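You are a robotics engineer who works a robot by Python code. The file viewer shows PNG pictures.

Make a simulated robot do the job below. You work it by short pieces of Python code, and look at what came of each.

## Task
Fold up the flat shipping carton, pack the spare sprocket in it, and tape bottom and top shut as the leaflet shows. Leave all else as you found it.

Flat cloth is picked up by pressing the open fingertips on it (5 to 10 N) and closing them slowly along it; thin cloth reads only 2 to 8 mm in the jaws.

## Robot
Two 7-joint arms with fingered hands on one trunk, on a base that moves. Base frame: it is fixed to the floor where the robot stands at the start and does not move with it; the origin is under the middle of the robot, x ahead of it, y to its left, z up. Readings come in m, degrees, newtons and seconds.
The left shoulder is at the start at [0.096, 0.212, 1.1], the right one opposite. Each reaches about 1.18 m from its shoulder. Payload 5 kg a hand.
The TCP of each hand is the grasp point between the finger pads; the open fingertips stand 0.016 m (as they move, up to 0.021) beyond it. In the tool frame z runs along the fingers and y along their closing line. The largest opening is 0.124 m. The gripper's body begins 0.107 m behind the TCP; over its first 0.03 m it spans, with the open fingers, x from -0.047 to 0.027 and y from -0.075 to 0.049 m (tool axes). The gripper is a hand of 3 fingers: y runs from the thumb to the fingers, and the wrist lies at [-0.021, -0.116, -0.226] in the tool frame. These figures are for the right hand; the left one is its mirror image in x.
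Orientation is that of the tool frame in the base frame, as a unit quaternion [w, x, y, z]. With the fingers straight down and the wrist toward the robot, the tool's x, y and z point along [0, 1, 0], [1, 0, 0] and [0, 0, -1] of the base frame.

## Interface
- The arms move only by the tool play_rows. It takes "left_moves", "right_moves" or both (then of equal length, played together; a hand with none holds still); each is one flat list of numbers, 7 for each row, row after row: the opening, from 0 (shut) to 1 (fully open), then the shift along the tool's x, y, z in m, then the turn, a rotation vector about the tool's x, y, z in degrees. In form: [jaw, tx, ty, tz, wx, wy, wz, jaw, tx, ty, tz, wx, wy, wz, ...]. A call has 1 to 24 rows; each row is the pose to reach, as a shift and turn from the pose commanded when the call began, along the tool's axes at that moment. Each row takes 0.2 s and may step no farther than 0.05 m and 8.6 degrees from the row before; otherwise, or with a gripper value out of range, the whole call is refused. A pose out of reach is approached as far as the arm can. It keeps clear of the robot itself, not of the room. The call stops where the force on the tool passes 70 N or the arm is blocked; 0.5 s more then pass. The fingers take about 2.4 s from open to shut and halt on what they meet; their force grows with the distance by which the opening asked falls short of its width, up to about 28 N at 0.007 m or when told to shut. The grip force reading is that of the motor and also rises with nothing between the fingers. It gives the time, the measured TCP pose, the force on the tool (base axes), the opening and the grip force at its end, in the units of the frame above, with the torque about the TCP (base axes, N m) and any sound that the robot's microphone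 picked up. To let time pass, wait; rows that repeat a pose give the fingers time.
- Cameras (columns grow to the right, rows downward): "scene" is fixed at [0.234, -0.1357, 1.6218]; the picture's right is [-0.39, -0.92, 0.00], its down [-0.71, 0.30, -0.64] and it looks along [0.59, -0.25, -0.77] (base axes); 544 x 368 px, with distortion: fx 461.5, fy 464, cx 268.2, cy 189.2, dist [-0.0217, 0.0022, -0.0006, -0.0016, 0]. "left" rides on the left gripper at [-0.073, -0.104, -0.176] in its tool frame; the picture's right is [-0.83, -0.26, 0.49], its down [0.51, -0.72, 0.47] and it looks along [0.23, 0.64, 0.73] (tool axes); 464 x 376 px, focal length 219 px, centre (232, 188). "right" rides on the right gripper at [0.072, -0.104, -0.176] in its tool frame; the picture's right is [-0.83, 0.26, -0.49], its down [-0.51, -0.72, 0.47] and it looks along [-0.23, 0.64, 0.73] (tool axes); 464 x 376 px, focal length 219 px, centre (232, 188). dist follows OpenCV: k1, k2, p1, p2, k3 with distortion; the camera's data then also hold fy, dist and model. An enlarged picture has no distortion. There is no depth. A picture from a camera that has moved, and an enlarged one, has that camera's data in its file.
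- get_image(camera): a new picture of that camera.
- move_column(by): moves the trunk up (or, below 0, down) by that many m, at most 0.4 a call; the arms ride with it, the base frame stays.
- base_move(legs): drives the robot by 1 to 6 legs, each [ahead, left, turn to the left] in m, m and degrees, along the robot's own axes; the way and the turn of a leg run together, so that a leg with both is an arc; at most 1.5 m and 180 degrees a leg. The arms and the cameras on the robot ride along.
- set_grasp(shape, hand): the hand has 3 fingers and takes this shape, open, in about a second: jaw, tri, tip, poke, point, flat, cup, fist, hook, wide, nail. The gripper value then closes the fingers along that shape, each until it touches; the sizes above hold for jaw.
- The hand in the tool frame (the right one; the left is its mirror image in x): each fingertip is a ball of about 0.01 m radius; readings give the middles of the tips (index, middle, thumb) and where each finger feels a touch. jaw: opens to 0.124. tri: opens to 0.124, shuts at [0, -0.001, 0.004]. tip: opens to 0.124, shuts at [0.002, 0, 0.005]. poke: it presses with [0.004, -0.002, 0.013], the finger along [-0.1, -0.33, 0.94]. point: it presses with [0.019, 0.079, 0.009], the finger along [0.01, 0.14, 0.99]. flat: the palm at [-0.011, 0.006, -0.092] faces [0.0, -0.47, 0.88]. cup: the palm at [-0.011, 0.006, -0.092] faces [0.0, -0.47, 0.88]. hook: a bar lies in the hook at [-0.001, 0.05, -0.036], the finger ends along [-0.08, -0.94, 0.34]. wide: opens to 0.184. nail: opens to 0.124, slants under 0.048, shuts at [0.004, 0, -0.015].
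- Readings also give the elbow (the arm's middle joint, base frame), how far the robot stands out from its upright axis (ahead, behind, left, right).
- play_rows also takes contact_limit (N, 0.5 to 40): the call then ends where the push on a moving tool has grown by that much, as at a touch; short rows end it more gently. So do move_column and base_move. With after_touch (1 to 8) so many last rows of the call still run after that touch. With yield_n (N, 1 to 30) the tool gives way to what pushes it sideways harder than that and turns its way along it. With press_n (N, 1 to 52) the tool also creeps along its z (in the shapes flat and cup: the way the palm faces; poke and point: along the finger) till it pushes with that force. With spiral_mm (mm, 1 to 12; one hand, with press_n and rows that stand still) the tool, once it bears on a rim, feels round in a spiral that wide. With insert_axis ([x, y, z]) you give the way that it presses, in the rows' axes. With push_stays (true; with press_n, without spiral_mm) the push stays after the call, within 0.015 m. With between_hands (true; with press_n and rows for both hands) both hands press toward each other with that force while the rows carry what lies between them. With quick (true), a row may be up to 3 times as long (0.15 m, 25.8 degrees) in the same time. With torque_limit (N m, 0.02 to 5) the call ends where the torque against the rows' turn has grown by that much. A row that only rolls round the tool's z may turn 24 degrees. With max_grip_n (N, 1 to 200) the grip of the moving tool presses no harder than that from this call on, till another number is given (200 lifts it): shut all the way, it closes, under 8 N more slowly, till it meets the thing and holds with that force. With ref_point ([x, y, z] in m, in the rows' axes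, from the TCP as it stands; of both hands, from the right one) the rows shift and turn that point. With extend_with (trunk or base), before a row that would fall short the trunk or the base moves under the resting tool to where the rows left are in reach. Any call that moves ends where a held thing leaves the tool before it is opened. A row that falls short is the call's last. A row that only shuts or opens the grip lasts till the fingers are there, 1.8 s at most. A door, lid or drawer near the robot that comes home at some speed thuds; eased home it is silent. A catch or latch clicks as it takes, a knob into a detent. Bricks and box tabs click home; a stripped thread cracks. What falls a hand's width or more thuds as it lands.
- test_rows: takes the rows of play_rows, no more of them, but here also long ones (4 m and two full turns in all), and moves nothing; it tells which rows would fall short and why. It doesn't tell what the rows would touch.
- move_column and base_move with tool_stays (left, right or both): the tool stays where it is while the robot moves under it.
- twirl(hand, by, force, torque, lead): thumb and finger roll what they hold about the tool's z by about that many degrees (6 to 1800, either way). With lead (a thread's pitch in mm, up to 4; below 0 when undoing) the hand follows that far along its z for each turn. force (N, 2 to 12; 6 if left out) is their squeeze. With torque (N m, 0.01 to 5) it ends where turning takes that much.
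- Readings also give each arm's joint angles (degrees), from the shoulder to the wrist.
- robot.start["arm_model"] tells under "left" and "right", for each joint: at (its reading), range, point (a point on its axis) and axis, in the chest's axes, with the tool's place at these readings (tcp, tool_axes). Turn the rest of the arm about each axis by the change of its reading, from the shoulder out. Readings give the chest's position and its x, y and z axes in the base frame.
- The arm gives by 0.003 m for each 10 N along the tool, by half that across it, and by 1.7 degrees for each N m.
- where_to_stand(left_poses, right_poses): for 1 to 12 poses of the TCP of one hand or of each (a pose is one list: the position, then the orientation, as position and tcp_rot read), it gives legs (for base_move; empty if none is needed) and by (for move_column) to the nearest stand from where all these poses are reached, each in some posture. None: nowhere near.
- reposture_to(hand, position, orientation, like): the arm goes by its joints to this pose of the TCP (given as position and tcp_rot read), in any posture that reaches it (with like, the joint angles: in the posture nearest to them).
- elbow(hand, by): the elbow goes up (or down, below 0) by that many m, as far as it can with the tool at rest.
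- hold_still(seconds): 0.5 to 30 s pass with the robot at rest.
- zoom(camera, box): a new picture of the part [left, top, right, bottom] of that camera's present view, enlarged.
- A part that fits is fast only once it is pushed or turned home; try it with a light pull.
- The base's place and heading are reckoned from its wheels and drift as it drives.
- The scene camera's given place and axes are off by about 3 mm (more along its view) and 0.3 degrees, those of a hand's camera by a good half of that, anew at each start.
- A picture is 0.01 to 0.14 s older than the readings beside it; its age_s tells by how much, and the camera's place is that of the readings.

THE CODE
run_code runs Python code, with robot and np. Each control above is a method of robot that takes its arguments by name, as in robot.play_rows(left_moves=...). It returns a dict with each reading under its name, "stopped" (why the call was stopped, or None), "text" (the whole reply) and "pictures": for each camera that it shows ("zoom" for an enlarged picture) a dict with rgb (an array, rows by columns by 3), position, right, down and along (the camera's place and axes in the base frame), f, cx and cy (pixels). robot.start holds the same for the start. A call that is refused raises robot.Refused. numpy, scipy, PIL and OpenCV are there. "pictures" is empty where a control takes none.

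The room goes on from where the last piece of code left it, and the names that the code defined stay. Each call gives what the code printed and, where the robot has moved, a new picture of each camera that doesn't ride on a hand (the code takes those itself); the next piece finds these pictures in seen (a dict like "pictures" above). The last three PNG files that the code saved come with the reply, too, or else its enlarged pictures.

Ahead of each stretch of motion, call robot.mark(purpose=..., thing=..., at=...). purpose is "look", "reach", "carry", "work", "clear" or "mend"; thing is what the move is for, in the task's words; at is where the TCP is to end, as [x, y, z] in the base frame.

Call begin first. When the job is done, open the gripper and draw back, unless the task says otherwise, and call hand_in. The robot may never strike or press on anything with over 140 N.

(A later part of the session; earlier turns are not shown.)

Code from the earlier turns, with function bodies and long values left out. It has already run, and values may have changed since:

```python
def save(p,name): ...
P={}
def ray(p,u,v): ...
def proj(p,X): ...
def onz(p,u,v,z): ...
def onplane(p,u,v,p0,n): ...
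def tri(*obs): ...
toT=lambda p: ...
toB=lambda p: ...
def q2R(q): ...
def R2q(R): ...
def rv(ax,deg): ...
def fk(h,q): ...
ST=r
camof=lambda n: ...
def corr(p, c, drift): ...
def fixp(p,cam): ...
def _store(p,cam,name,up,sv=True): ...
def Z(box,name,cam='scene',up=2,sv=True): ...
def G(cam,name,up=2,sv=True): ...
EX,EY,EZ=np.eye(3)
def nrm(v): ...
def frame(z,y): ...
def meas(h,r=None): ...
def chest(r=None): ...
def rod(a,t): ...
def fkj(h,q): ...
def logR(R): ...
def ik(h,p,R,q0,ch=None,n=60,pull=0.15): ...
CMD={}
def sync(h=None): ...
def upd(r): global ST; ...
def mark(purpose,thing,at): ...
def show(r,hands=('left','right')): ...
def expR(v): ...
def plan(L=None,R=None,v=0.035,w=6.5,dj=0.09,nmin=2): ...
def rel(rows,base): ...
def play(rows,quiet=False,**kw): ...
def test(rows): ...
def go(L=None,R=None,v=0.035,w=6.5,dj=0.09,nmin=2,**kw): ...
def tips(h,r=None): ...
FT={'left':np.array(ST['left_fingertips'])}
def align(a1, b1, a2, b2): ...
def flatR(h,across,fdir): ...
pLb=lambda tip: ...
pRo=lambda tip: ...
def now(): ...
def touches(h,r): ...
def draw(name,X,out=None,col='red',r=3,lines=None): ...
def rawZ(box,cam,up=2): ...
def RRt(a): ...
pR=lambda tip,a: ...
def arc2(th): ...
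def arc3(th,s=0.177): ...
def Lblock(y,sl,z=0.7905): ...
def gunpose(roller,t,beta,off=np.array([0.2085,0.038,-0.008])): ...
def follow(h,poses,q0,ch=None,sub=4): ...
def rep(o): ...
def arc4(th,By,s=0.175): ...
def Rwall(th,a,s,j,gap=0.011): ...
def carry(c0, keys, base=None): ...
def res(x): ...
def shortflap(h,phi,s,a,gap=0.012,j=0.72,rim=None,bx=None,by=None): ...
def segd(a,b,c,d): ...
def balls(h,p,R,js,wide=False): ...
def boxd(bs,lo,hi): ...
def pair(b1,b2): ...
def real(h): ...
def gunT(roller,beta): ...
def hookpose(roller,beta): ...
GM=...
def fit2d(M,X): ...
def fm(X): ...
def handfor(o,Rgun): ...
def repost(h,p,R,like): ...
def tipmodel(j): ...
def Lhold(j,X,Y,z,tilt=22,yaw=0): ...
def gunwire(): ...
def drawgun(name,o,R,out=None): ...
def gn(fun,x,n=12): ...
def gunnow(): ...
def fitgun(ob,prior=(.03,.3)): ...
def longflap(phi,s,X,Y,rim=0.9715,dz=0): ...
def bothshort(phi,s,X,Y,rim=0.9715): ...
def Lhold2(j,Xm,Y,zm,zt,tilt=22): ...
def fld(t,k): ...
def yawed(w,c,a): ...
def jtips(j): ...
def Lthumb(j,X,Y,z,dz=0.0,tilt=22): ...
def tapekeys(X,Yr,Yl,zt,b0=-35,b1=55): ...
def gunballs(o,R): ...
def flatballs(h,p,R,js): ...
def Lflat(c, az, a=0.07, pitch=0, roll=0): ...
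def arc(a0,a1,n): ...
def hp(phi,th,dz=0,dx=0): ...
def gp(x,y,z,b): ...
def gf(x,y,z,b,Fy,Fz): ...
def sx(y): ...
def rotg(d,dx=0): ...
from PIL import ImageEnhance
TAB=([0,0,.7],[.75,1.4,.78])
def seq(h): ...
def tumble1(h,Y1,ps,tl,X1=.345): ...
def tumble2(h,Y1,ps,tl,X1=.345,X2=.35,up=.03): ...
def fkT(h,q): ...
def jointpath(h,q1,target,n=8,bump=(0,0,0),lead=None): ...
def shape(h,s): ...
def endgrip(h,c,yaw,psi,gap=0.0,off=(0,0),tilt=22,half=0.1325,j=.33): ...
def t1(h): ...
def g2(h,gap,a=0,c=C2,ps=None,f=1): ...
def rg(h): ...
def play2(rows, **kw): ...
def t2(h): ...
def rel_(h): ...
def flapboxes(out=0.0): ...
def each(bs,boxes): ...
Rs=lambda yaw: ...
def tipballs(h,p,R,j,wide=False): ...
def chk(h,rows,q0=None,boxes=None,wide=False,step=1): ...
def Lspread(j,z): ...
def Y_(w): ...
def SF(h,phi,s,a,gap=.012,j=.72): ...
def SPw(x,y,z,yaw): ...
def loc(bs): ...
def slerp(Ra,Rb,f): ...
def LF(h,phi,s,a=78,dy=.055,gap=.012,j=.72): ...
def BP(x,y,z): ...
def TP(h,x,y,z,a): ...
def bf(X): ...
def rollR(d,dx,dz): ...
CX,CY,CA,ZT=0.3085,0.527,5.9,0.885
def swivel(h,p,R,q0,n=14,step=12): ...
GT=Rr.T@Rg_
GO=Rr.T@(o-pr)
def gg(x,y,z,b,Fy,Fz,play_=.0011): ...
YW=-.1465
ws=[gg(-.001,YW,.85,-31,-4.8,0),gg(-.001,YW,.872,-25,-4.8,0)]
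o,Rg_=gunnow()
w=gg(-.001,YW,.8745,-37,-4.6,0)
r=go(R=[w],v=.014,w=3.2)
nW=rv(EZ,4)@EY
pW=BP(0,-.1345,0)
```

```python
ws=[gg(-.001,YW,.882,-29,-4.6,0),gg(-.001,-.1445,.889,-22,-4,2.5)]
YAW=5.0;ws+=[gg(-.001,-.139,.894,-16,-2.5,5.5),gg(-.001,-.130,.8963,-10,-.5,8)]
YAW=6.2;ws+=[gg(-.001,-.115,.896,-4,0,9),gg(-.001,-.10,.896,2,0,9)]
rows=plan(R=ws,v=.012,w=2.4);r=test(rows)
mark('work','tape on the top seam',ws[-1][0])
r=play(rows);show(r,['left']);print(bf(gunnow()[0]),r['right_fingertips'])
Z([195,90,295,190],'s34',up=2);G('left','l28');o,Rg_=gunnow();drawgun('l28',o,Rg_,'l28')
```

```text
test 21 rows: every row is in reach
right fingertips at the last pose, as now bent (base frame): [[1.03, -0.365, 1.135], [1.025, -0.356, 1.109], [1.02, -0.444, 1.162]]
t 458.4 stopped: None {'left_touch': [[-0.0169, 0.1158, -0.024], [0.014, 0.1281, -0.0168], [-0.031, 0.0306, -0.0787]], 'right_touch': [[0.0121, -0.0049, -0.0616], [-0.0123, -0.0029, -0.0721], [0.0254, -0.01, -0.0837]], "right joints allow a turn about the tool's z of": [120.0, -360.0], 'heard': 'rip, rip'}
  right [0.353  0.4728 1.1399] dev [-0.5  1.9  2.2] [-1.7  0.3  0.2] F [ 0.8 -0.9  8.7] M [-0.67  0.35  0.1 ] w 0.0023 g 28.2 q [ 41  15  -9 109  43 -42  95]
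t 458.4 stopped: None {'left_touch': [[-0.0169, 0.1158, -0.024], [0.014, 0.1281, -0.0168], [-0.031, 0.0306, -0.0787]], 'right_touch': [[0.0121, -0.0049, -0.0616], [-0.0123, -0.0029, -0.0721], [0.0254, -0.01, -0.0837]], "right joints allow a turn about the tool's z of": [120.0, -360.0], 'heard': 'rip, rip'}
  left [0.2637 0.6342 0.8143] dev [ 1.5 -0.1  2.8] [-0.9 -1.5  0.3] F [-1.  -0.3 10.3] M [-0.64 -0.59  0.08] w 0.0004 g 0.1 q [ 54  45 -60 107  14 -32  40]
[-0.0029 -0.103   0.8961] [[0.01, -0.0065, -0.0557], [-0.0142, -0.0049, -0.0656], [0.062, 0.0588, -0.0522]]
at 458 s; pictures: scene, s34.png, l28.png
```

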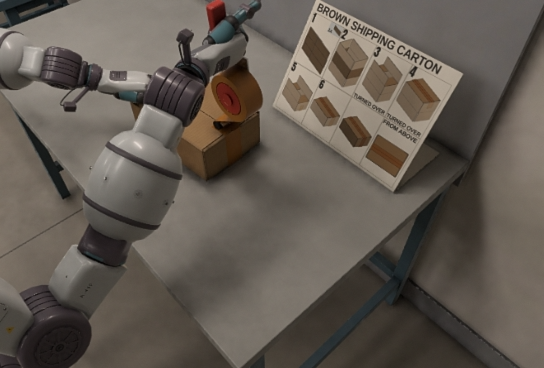

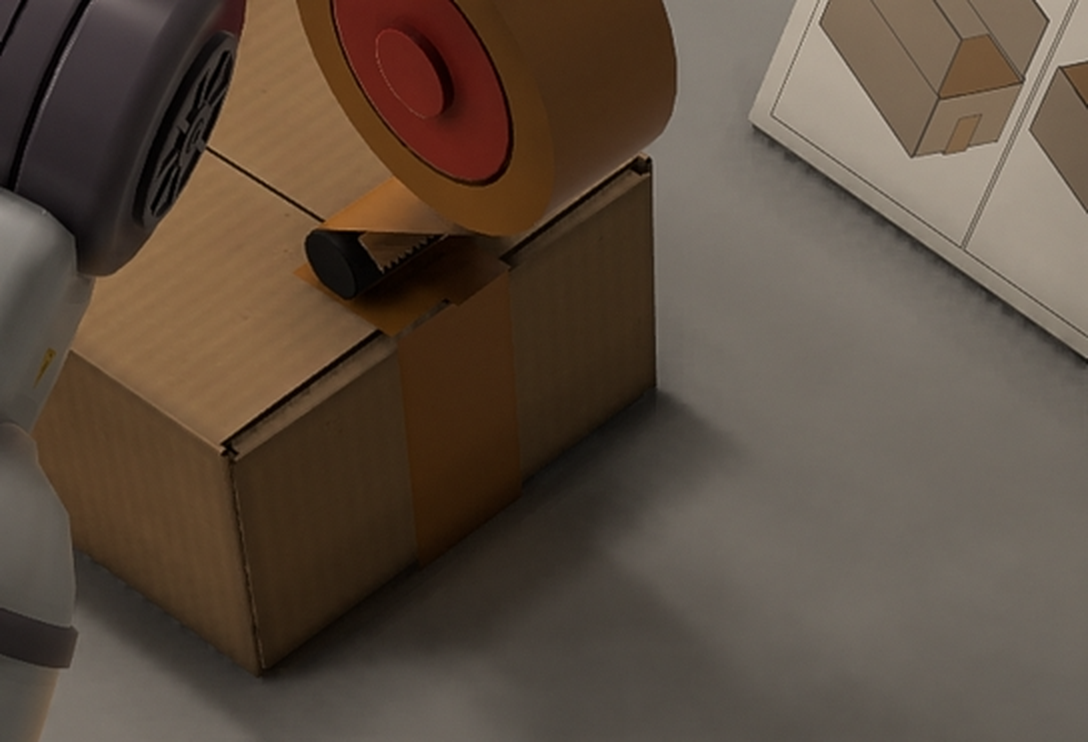

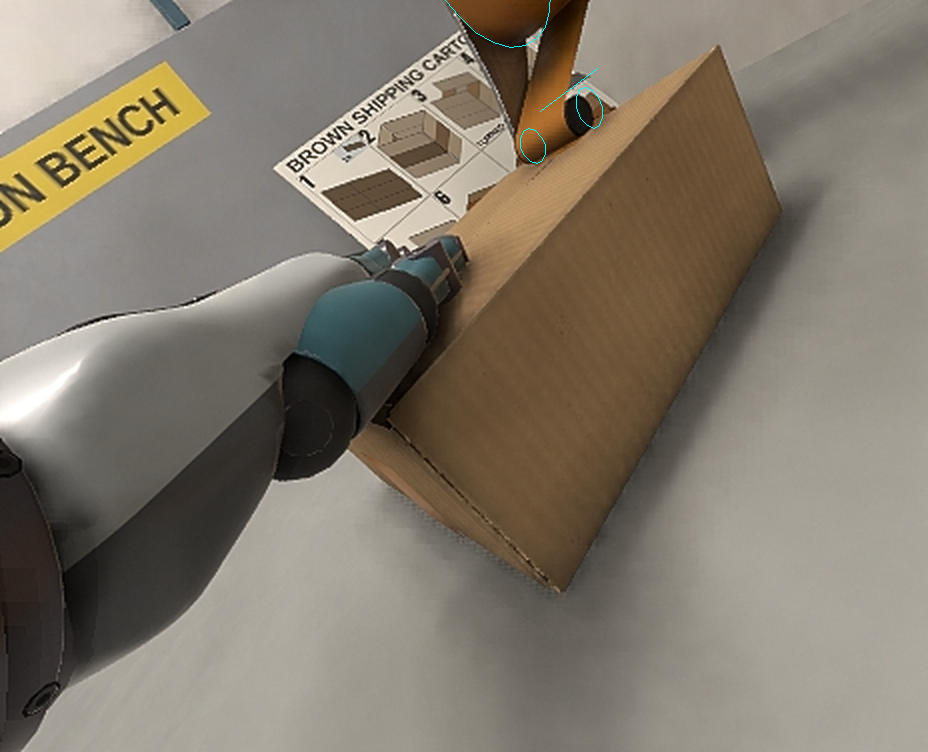

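```python
X_,e_=tri(('s34',333,264),('l28',578,110));o,Rg_=gunnow();print('roller near end',bf(X_),e_,'model',bf(o+Rg_@GM['roller']))
print('left wall',[bf(onz('l20',u,v,.881)) for u,v in((728,352),(545,478),(462,533))],'flap ends',[bf(onz('l20',u,v,.885)) for u,v in((542,459),(533,459),(723,340))])
pl,Rl=CMD['left'];az=-40+CA;ca=BP(-.067,.05,ZT)
wl=[(pl+[-.004,0,.016],Rl,1.),(*Lflat(BP(-.025,.048,ZT+.016),az,0,-3,-1),1.),(*Lflat(BP(-.06,.05,ZT+.011),az,0,-12,-5),1.),(*Lflat(ca+[0,0,.002],az,0,-14,-6),1.),(*Lflat(ca+[0,0,-.008],az,0,-14,-6),1.)]
wr=[gg(-.002,y,.8967,b,0,9) for y,b in((-.088,4),(-.072,6),(-.056,8),(-.045,9.5),(-.038,10.5))]
rows=plan(L=wl,R=wr,v=.016,w=3.2);print(len(rows['left']))
ol=follow('left',[x[:2] for x in rows['left']],ST['left_joint angles'],sub=1);orr=follow('right',[x[:2] for x in rows['right']],ST['right_joint angles'],sub=1)
for x,y,a,b in list(zip(rows['left'],rows['right'],ol,orr))[::2]:
    bl=flatballs('left',x[0],x[1],a[3]);br=balls('right',y[0],y[1],b[3])+gunballs(y[0]+y[1]@GO,y[1]@GT)
    print(a[0].round(0),int(1000*boxd(bl,*TAB)),int(1000*pair(bl,br)),[bf(t).round(3).tolist() for t in FT['left']@x[1].T+x[0]])
r=test(rows)
```

```text
roller near end [-0.0222 -0.1038  0.8983] [0.0011 0.0011] model [-0.0294 -0.1032  0.8963]
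left wall [array([-0.0892,  0.1361,  0.881 ]), array([0.0034, 0.1333, 0.881 ]), array([0.049 , 0.1309, 0.881 ])] flap ends [array([-0.0005,  0.1271,  0.885 ]), array([0.0029, 0.124 , 0.885 ]), array([-0.0907,  0.1329,  0.885 ])]
12
[ 54.  44. -59. 107.  18. -34.  36.] 83 86 [[0.026, 0.034, 0.889], [0.057, 0.048, 0.89], [-0.039, 0.043, 0.894]]
[ 52.  45. -57. 109.  17. -34.  36.] 98 73 [[0.016, 0.036, 0.903], [0.046, 0.051, 0.905], [-0.05, 0.046, 0.908]]
[ 44.  46. -52. 113.  10. -31.  40.] 102 65 [[-0.023, 0.04, 0.909], [0.008, 0.055, 0.91], [-0.088, 0.05, 0.91]]
[ 36.  44. -47. 115.   3. -25.  43.] 94 65 [[-0.053, 0.042, 0.912], [-0.022, 0.057, 0.913], [-0.118, 0.053, 0.91]]
[ 29.  41. -41. 113.  -3. -17.  45.] 62 65 [[-0.075, 0.044, 0.906], [-0.044, 0.059, 0.908], [-0.14, 0.055, 0.9]]
[ 25.  38. -39. 110.  -6. -11.  45.] 32 55 [[-0.084, 0.045, 0.89], [-0.053, 0.06, 0.892], [-0.148, 0.055, 0.882]]
test 12 rows: every row is in reach
left fingertips at the last pose, as now bent (base frame): [[1.126, -0.217, 0.884], [1.153, -0.24, 0.885], [1.112, -0.157, 0.875]]
right fingertips at the last pose, as now bent (base frame): [[1.117, -0.32, 1.132], [1.11, -0.315, 1.108], [1.111, -0.398, 1.164]]
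at 458 s; pictures: scene
```

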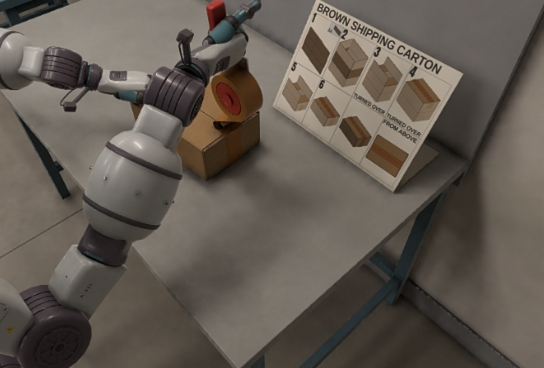

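```python
wr=[gg(x,y,.8967,b,0,9) for x,y,b in((-.002,-.088,4),(-.0025,-.072,6),(-.003,-.056,8),(-.0035,-.045,9.5),(-.004,-.038,10.5))]
mark('work','tape on the top seam',wr[-1][0])
r=go(L=wl,R=wr,v=.014,w=3);print(bf(gunnow()[0]),[bf(t) for t in tips('left')],[None if t is None else bf(t) for t in touches('left',r)])
Z([150,60,280,190],'s35',up=2);G('left','l29');o,Rg_=gunnow();drawgun('l29',o,Rg_,'l29')
```

```text
t 461.6 stopped: None {'left_touch': [[-0.0158, 0.1125, -0.0285], [0.0172, 0.0882, -0.0569], None], 'right_touch': [[0.0116, -0.0048, -0.061], [-0.012, -0.0033, -0.0723], [0.0238, -0.0117, -0.0863]], "left joints allow a turn about the tool's z of": [270.0, -60.0], "right joints allow a turn about the tool's z of": [120.0, -350.0], 'heard': 'rip, rip'}
  left [0.1709 0.6069 0.7854] dev [ 2.  -0.6  1.8] [ 0.2 -0.9  0.3] F [ 3.1 -0.6 11.7] M [ 0.04 -0.14 -0.03] w 0.0004 g 0.1 q [ 25  38 -39 110 -11 -11  49]
  right [0.3386 0.5703 1.1305] dev [-1.7  2.5  0.6] [-1.7  0.5  0.3] F [ 0.2 -1.6  6.6] M [-0.78  0.22  0.07] w 0.0022 g 28.3 q [ 43  13 -19 112  26 -44 104]
[-0.0074 -0.0381  0.8954] [array([-0.0835,  0.0441,  0.8926]), array([-0.0527,  0.0598,  0.8945]), array([-0.1491,  0.0548,  0.8792])] [array([-0.0857,  0.0467,  0.8837]), array([-0.0917,  0.0961,  0.8851]), None]
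at 462 s; pictures: scene, s35.png, l29.png
```

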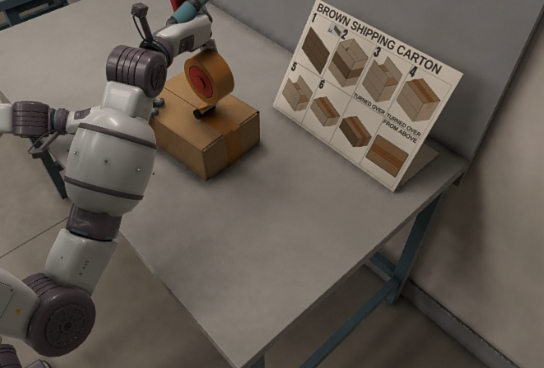

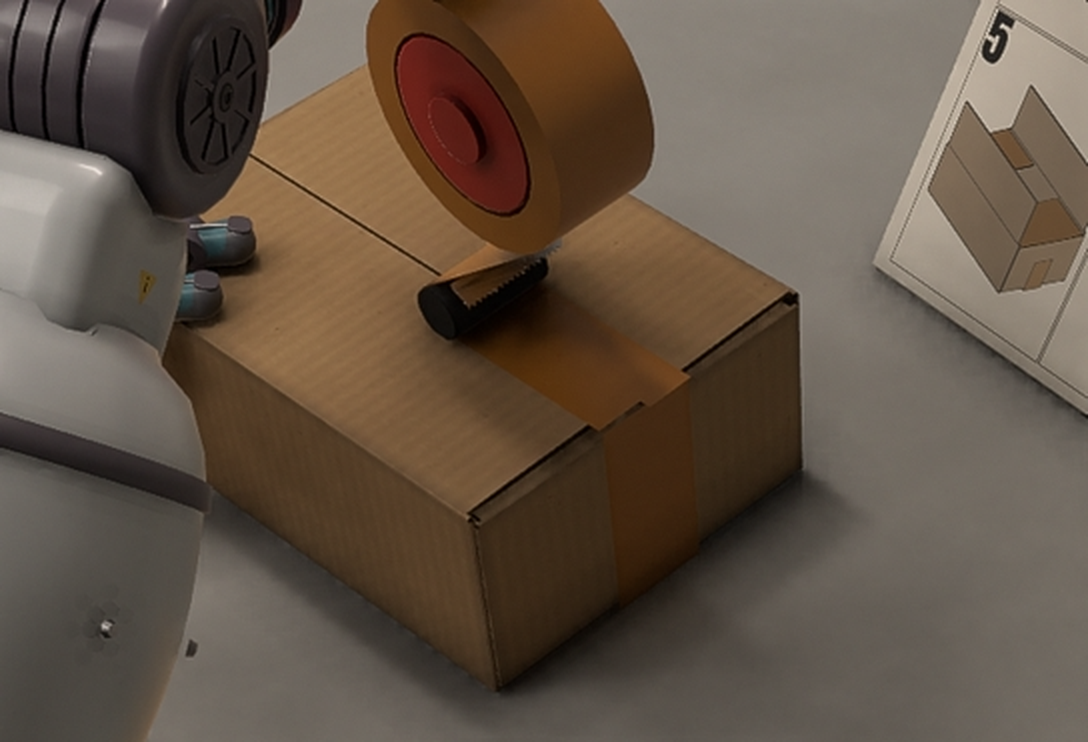

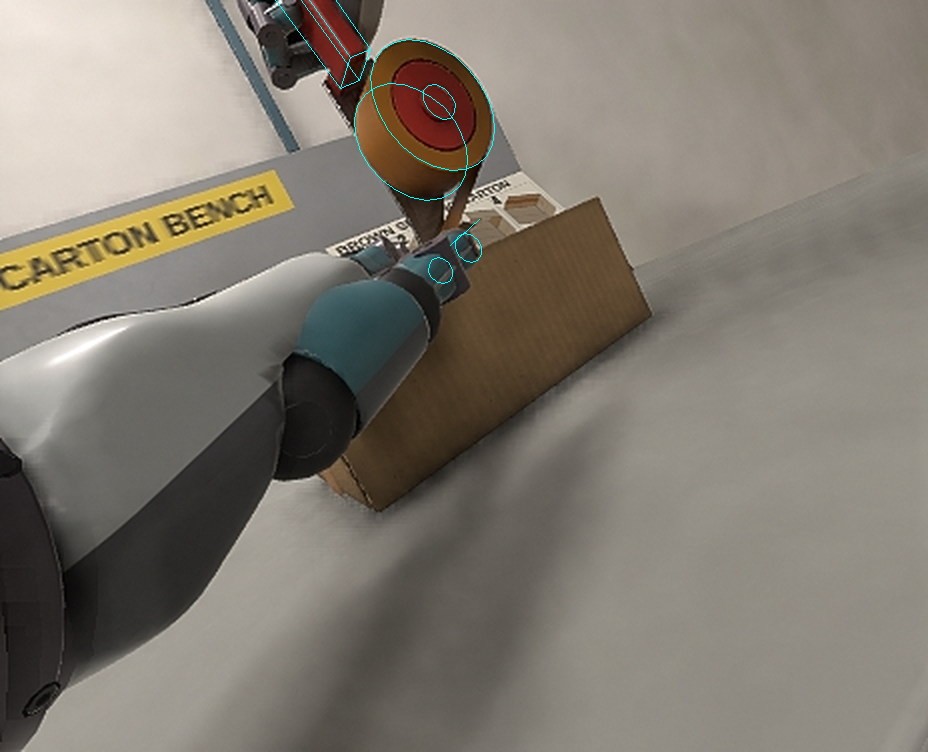

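```python
print('roller near end',bf(onz('s35',438,310,.8975)),'seam',bf(onz('s35',440,274,.885)),bf(onz('s35',252,155,.885)))
ws=[gg(x,y,z,b,0,9) for x,y,z,b in((-.0035,.0,.8964,14.5),(-.003,.05,.896,20),(-.0025,.095,.8956,25),(-.0025,.118,.8953,28))]
rows=plan(R=ws,v=.016,w=2.5);r=test(rows)
mark('work','tape on the top seam',ws[-1][0])
r=play(rows);show(r,['left']);print(bf(gunnow()[0]),r['right_fingertips'])
Z([120,40,270,190],'s36',up=2);G('left','l30');o,Rg_=gunnow();drawgun('l30',o,Rg_,'l30');drawgun('s36',o,Rg_,'a1')
```

```text
roller near end [-0.0269 -0.0397  0.8975] seam [-0.0016 -0.0112  0.885 ] [-0.0014  0.1125  0.885 ]
test 16 rows: every row is in reach
right fingertips at the last pose, as now bent (base frame): [[1.321, -0.22, 1.108], [1.307, -0.217, 1.085], [1.325, -0.294, 1.15]]
t 465.2 stopped: None {'left_touch': [[-0.0155, 0.1136, -0.0258], [0.0184, 0.0868, -0.0551], None], 'right_touch': [[0.0117, -0.0064, -0.0615], [-0.0114, -0.0022, -0.0716], [0.023, -0.0127, -0.086]], "right joints allow a turn about the tool's z of": [120.0, -330.0], 'heard': 'rip, rip, rip'}
  right [0.3165 0.7918 1.0928] dev [-1.9  1.5 -2.2] [-2.9  0.3  0.4] F [ 0.5 -0.7  8.4] M [-1.53  0.24  0.08] w 0.0022 g 27.8 q [ 54   6 -45 105  -4 -53 119]
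t 465.2 stopped: None {'left_touch': [[-0.0155, 0.1136, -0.0258], [0.0184, 0.0868, -0.0551], None], 'right_touch': [[0.0117, -0.0064, -0.0615], [-0.0114, -0.0022, -0.0716], [0.023, -0.0127, -0.086]], "right joints allow a turn about the tool's z of": [120.0, -330.0], 'heard': 'rip, rip, rip'}
  left [0.1707 0.6075 0.7867] dev [1.8 0.  3.1] [ 0.  -1.5  0.1] F [ 1.8 -1.  13.7] M [-0.1  -0.44  0.  ] w 0.119 g 0.1 q [ 24  38 -39 110 -12 -10  49]
[-0.0046  0.1164  0.8923] [[0.0094, -0.0084, -0.0573], [-0.0154, -0.0058, -0.0666], [0.0633, 0.0589, -0.0511]]
at 465 s; pictures: scene, s36.png, l30.png, a1.png
```

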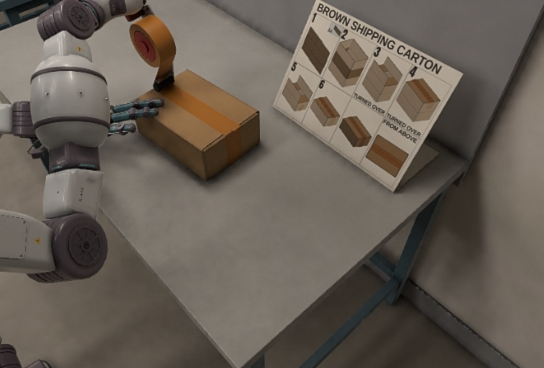

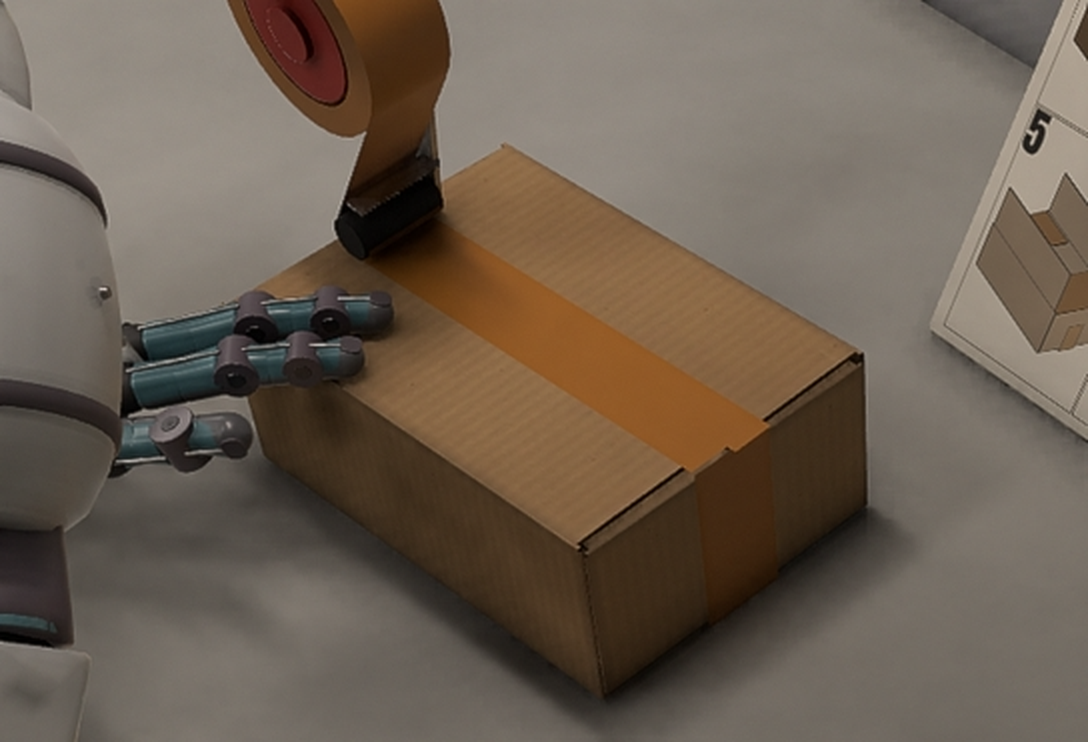

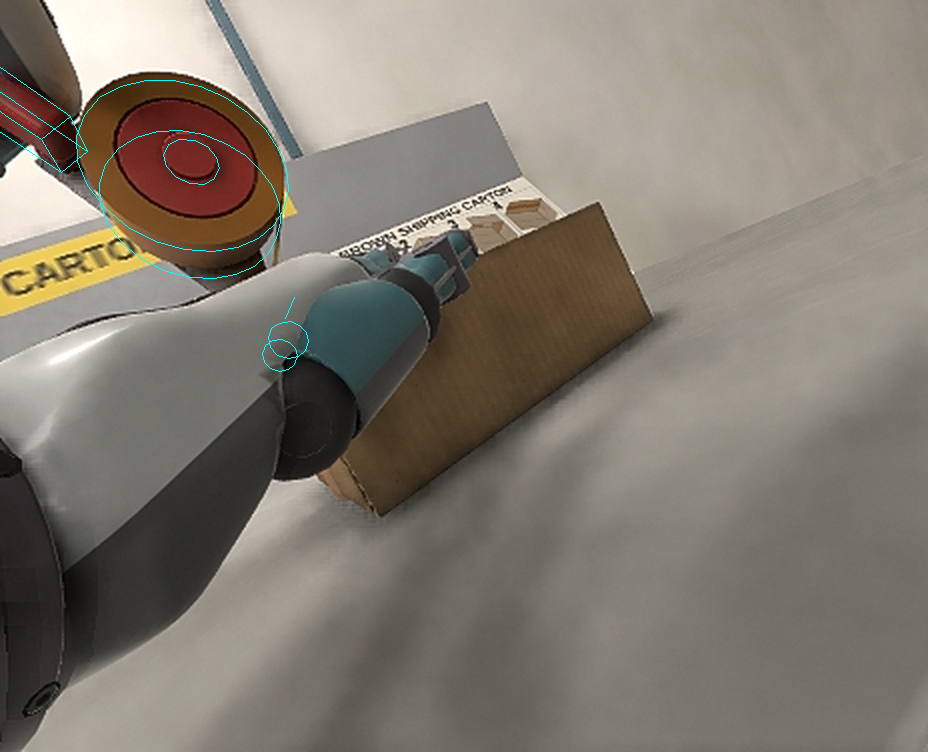

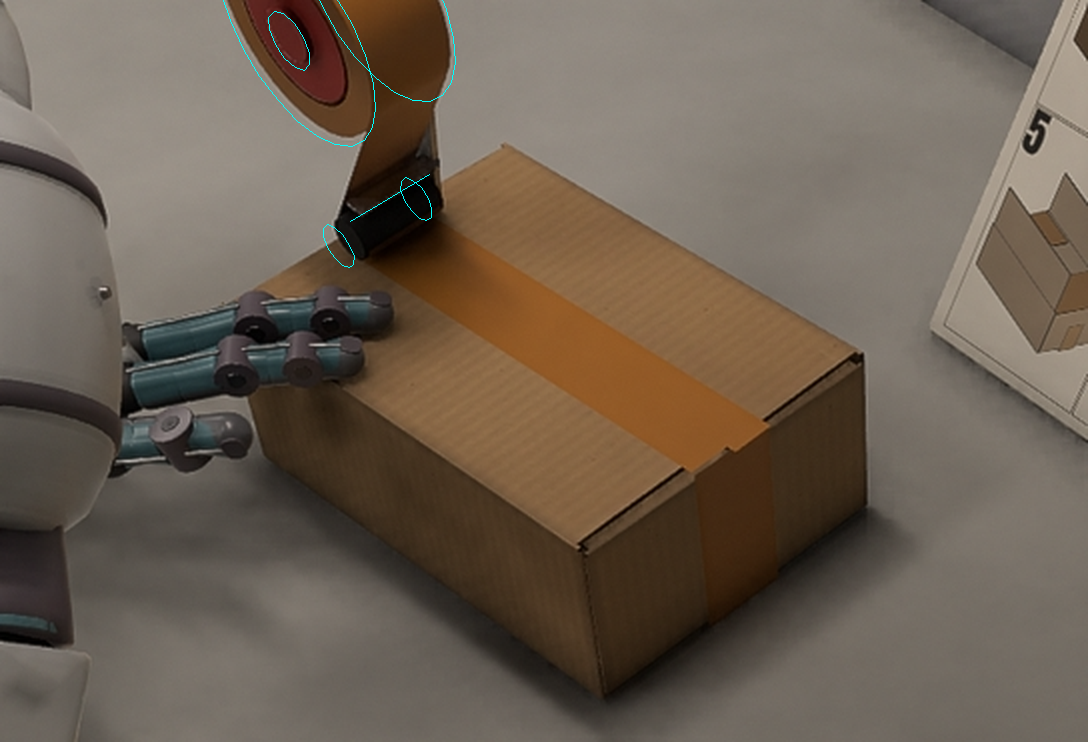

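```python
print(bf(onz('s36',352,236,.897)))
def gw(x,y,z,b,Fy,Fz,dw):
    t=np.radians(b);return gg(x,y-dw*np.cos(t),z+dw*np.sin(t),b,Fy,Fz,play_=0)
cur=CMD['right'][0]+CMD['right'][1]@GO;print(bf(cur))
ws=[gw(-.003,.128,.897,31,0,9.5,-.004)]
YAW=5.0;ws+=[gw(-.003,.135,.895,36,4,7,.001),gw(-.003,.1431,.888,43,5.3,3.7,.008)]
YAW=4.2;ws+=[gw(-.003,.1453,.881,48,5.5,.5,.011),gw(-.003,.1453,.873,51,5.5,0,.012)]
print([bf(w[0]+w[1]@GO).tolist() for w in ws])
rows=plan(R=ws,v=.011,w=2.2);r=test(rows)
orr=follow('right',[x[:2] for x in rows['right']],ST['right_joint angles'],sub=1);c_,C_=chest();bl=flatballs('left',*meas('left'),fkj('left',ST['left_joint angles'])[2]@C_.T+c_)
print([int(1000*pair(bl,balls('right',y[0],y[1],b[3]))) for y,b in zip(rows['right'],orr)])
mark('work','tape on the top seam',ws[-1][0])
r=play(rows);show(r,['left']);print(bf(gunnow()[0]),r['right_fingertips'])
Z([120,30,220,130],'s37',up=2);G('left','l31');o,Rg_=gunnow();drawgun('l31',o,Rg_,'l31');drawgun('s37',o,Rg_,'a1')
```

```text
[-0.0244  0.1123  0.897 ]
[-0.0018  0.125   0.8872]
[[-0.0022, 0.1391, 0.8857], [-0.0029, 0.1351, 0.891], [-0.0032, 0.1349, 0.8928], [-0.0035, 0.1336, 0.8927], [-0.0034, 0.1334, 0.8864]]
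test 15 rows: every row is in reach
right fingertips at the last pose, as now bent (base frame): [[1.411, -0.183, 1.043], [1.389, -0.183, 1.027], [1.433, -0.248, 1.093]]
[120, 116, 113, 111, 110, 109, 108, 106, 104, 102, 100, 98, 95, 92, 91]
t 468.7 stopped: None {'left_touch': [[-0.0151, 0.1111, -0.0274], [0.016, 0.0965, -0.045], None], 'right_touch': [[0.0122, -0.0059, -0.0616], [-0.0111, -0.0031, -0.0723], [0.023, -0.0136, -0.086]], "right joints allow a turn about the tool's z of": [110.0, -360.0], 'heard': 'rip'}
  right [0.3122 0.8732 1.0077] dev [-3.8 -1.6 -5.6] [-2.5  0.2  0.2] F [0.3 0.1 3.7] M [-1.04  0.18 -0.03] w 0.0018 g 28.0 q [ 59  -2 -56  94 -16 -64 110]
t 468.7 stopped: None {'left_touch': [[-0.0151, 0.1111, -0.0274], [0.016, 0.0965, -0.045], None], 'right_touch': [[0.0122, -0.0059, -0.0616], [-0.0111, -0.0031, -0.0723], [0.023, -0.0136, -0.086]], "right joints allow a turn about the tool's z of": [110.0, -360.0], 'heard': 'rip'}
  left [0.1706 0.6078 0.7863] dev [1.7 0.3 2.7] [ 0.  -1.5  0.1] F [ 1.4 -0.8 14.4] M [-0.14 -0.5  -0.01] w 0.0 g 0.0 q [ 24  38 -38 110 -12 -10  49]
[-0.0077  0.1267  0.8904] [[0.0106, -0.0093, -0.0575], [-0.0154, -0.0058, -0.0666], [0.0621, 0.0593, -0.0507]]
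at 469 s; pictures: scene, s37.png, l31.png, a1.png
```

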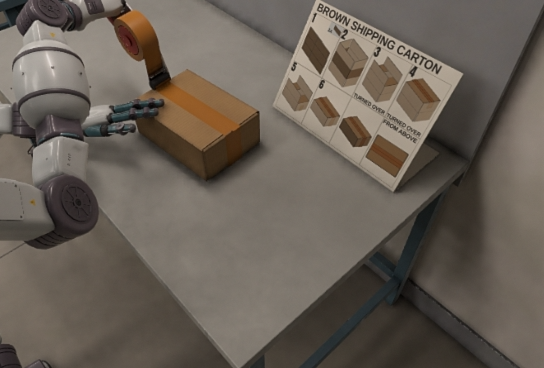

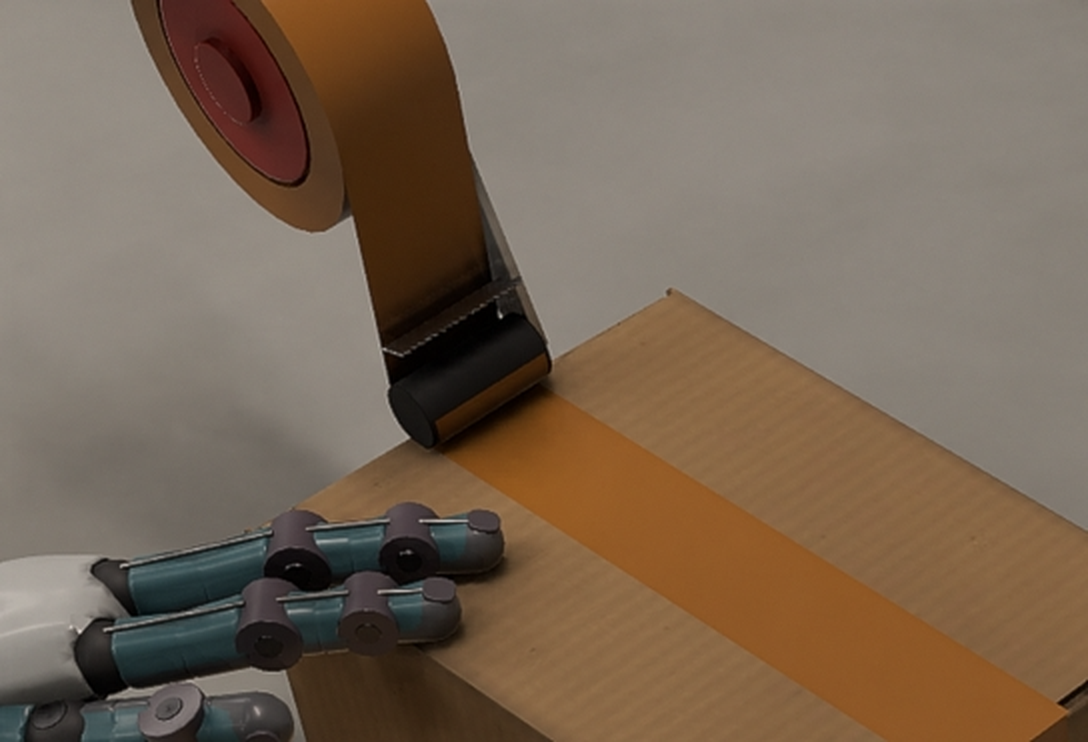

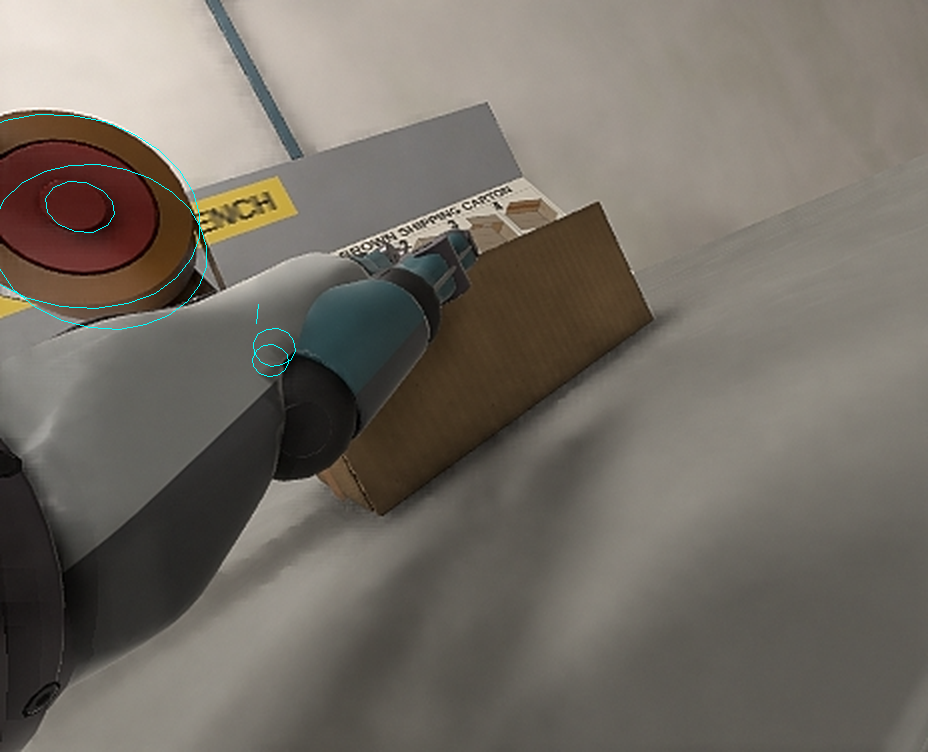

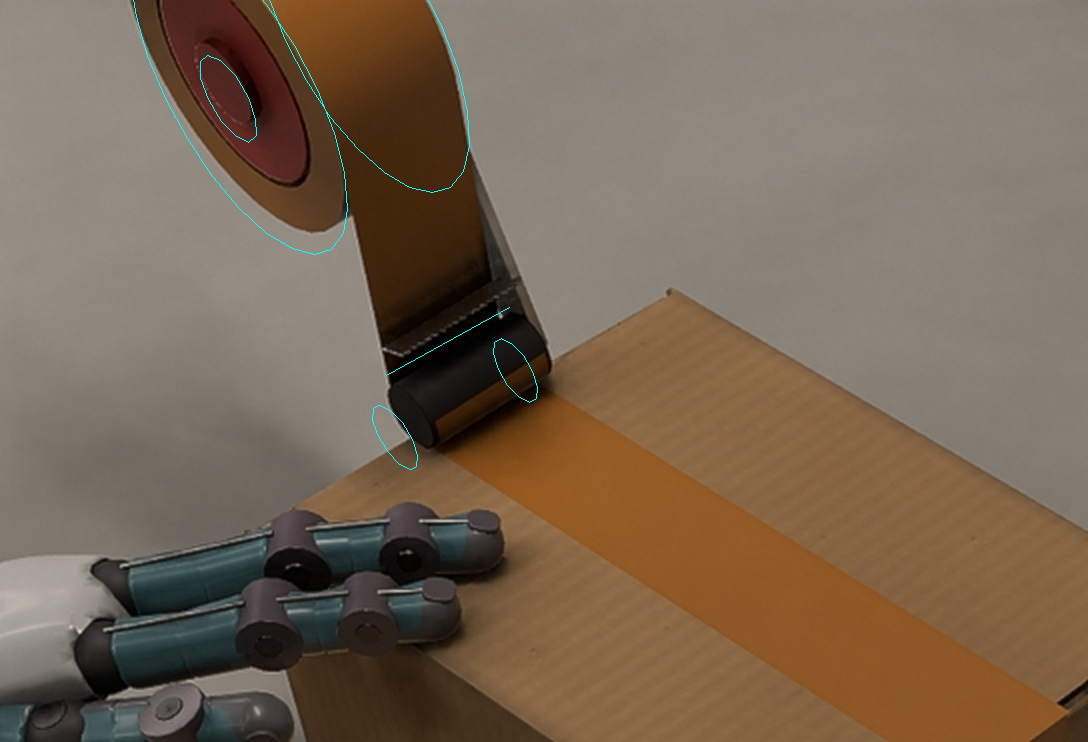

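```python
print(bf(onz('s37',413,417,.897)))
pc,Rc,_=ws[-1];ey=rv(EZ,CA)@EY
def sh(dy,dz,R_=None): return (pc+dy*ey+[0,0,dz],Rc,0.)
r=go(R=[sh(.006,.002),sh(.0105,.002),sh(.008,-.004),sh(.003,-.008)],v=.004);show(r,['left']);print(bf(gunnow()[0]))
Z([130,40,200,110],'s37',up=2);G('left','l31');o,Rg_=gunnow();drawgun('l31',o,Rg_,'l31');drawgun('s37',o,Rg_,'a1')
```

```text
[-0.0273  0.1243  0.897 ]
t 470.7 stopped: None {'left_touch': [[-0.0159, 0.112, -0.0261], [0.0161, 0.0974, -0.0448], None], 'right_touch': [[0.0132, -0.0059, -0.0629], [-0.0117, -0.0036, -0.0719], [0.027, -0.0083, -0.0837]], "right joints allow a turn about the tool's z of": [110.0, -360.0]}
  right [0.3151 0.878  0.9988] dev [-0.6  0.2 -6.5] [ 0.5 -0.4  0.1] F [ 0.1  2.6 -3.9] M [ 0.89 -0.13 -0.05] w 0.0019 g 27.4 q [ 60   0 -58  93 -17 -61 117]
t 470.7 stopped: None {'left_touch': [[-0.0159, 0.112, -0.0261], [0.0161, 0.0974, -0.0448], None], 'right_touch': [[0.0132, -0.0059, -0.0629], [-0.0117, -0.0036, -0.0719], [0.027, -0.0083, -0.0837]], "right joints allow a turn about the tool's z of": [110.0, -360.0]}
  left [0.1705 0.6076 0.7879] dev [1.6 0.1 4.3] [ 0.1 -1.6  0.2] F [-0.1 -1.2 14.2] M [-0.14 -0.6  -0.02] w 0.1188 g 0.1 q [ 24  38 -38 110 -12 -10  49]
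[-0.0026  0.1377  0.8697]
at 471 s; pictures: scene, s37.png, l31.png, a1.png
```

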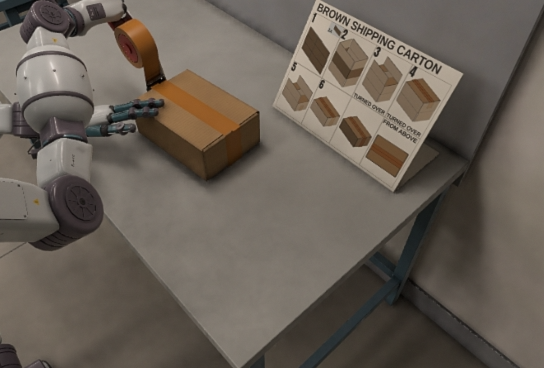

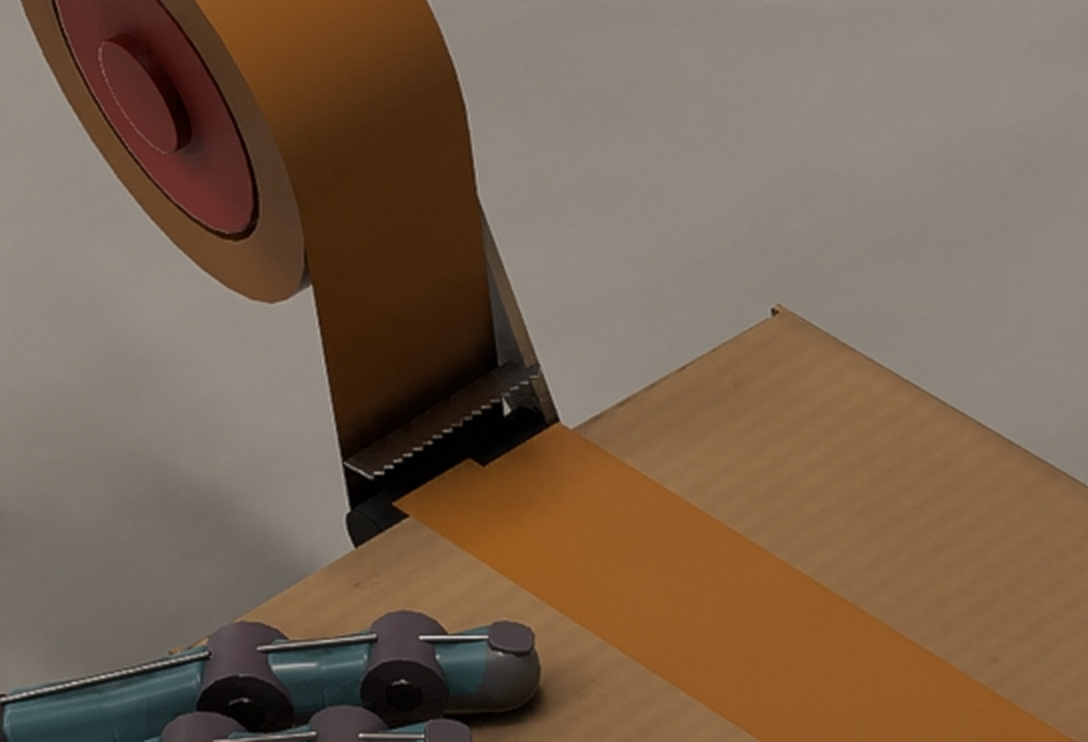

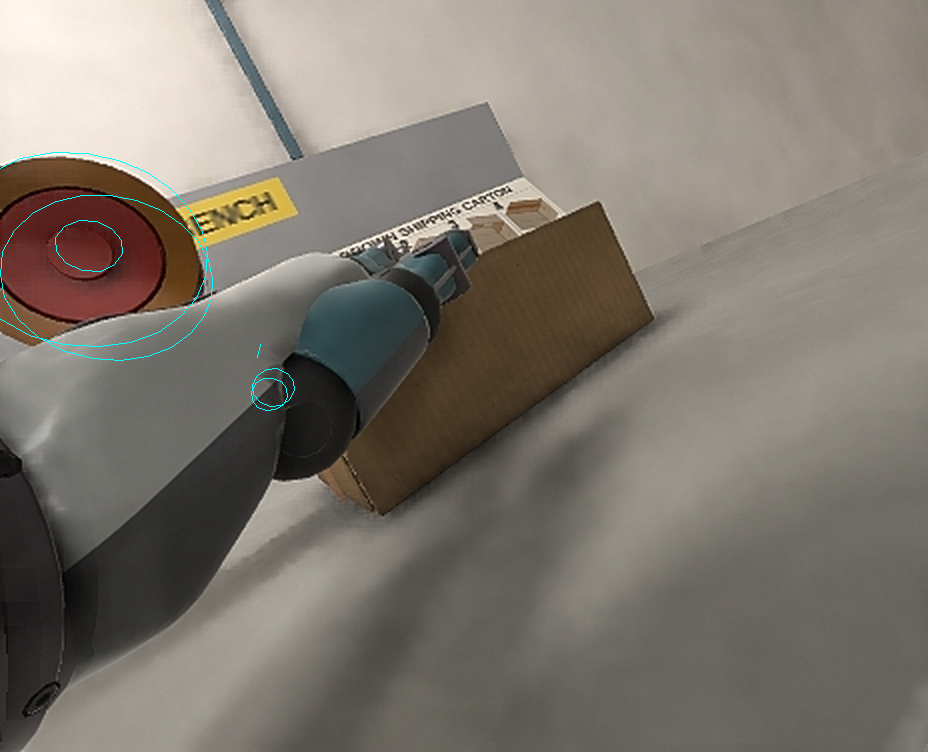

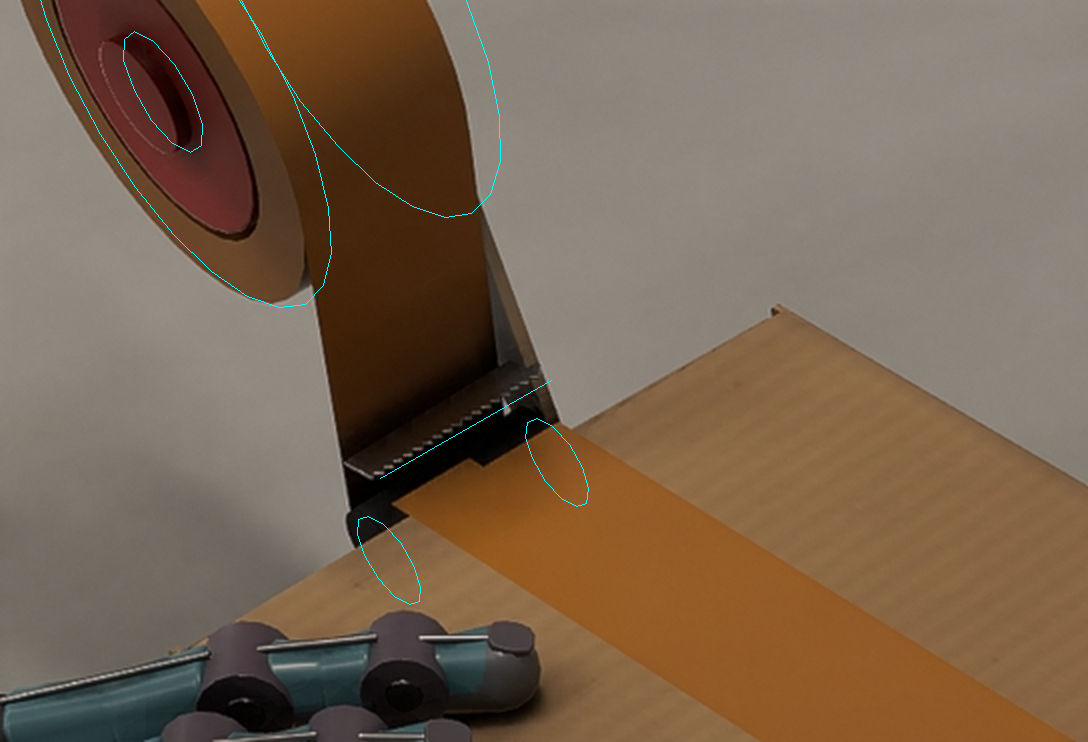

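```python
nW=rv(EZ,4)@EY
print('roller',bf(onplane('s37',380,556,BP(0,.1453,0),nW)),'blade',bf(onplane('s37',374,477,BP(0,.1405,0),nW)))
mark('work','tape leg on the left end wall',sh(-.002,.008)[0])
r=go(R=[sh(.004,.004),sh(.001,.0075),sh(-.002,.008)],v=.004);show(r,['left']);print(bf(gunnow()[0]))
Z([130,40,200,110],'s37',up=2)
```

```text
roller [-0.0267  0.1462  0.8655] blade [-0.0259  0.1414  0.8912]
t 472.6 stopped: None {'left_touch': [[-0.0156, 0.1117, -0.0267], [0.0184, 0.0858, -0.0537], None], 'right_touch': [[0.012, -0.0065, -0.0638], [-0.0129, -0.0044, -0.0708], [0.0281, -0.0067, -0.0835]], "right joints allow a turn about the tool's z of": [110.0, -360.0], 'heard': 'rip'}
  right [0.3158 0.875  1.0142] dev [-0.4  2.2 -7.1] [ 0.8 -0.3 -0. ] F [-0.2  4.1 -4.8] M [ 1.05 -0.08 -0.07] w 0.0019 g 28.3 q [ 60   0 -58  94 -16 -62 116]
t 472.6 stopped: None {'left_touch': [[-0.0156, 0.1117, -0.0267], [0.0184, 0.0858, -0.0537], None], 'right_touch': [[0.012, -0.0065, -0.0638], [-0.0129, -0.0044, -0.0708], [0.0281, -0.0067, -0.0835]], "right joints allow a turn about the tool's z of": [110.0, -360.0], 'heard': 'rip'}
  left [0.1703 0.6078 0.7883] dev [1.4 0.3 4.7] [ 0.1 -1.7  0.1] F [-1.  -0.7 14.7] M [-0.05 -0.63 -0.02] w 0.0 g 0.1 q [ 24  38 -38 110 -12 -10  49]
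[-0.0029  0.1353  0.8843]
at 473 s; pictures: scene, s37.png
```

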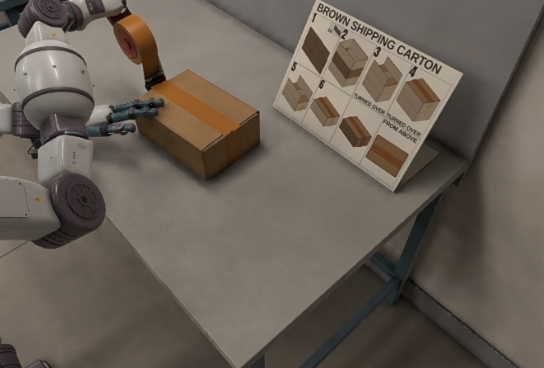

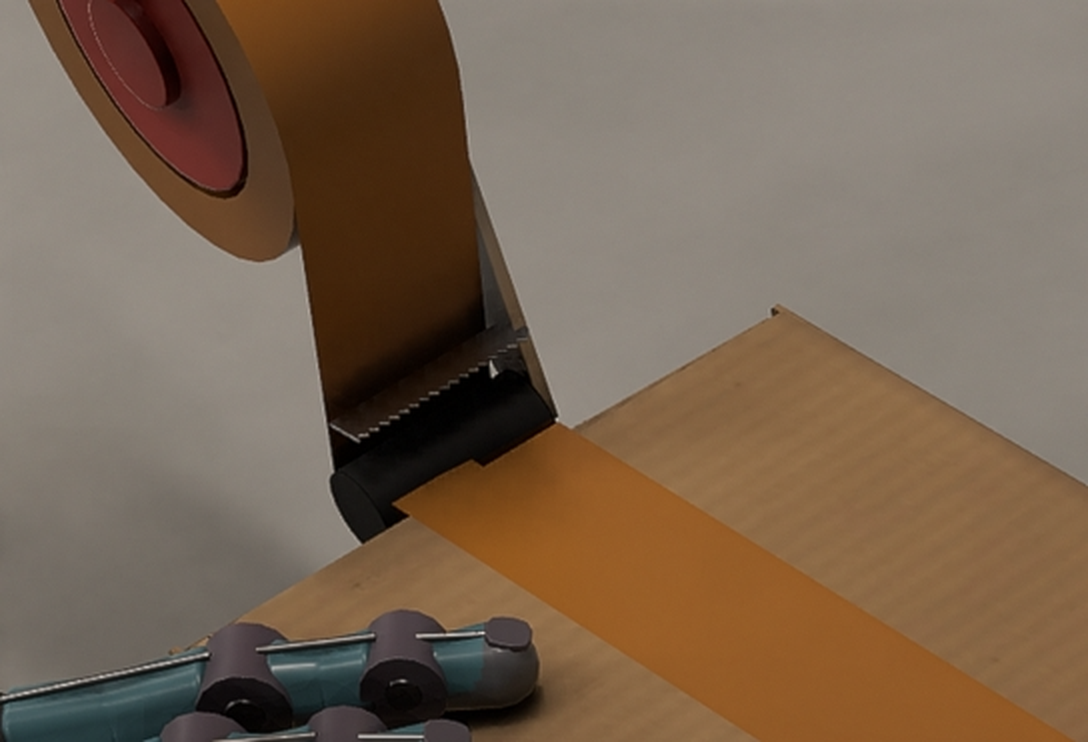

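```python
print('roller',bf(onplane('s37',359,512,BP(0,.1453,0),nW)))
Z([150,70,180,95],'s38',up=2);ImageEnhance.Brightness(P['s38']['im']).enhance(2.2).save('s38.png')
print([bf(onz('s37',u,v,.8853)) for u,v in((392,503),(473,461),(484,466),(560,424))])
print(proj('s38',np.array([BP(x,.1333-.035*x,.8846) for x in(-.0245,0,.0235)])))
Z([130,190,230,270],'l32','left');ImageEnhance.Brightness(P['l32']['im']).enhance(1.8).save('l32.png')
```

```text
roller [-0.0293  0.1463  0.8803]
[array([-0.0253,  0.1371,  0.8853]), array([-0.0017,  0.1352,  0.8853]), array([-0.0013,  0.1316,  0.8853]), array([0.0219, 0.1306, 0.8853])]
[[146.2539 533.334 ]
 [374.2559 405.1785]
 [588.9016 284.5302]]
at 473 s; pictures: s38.png, l32.png
```

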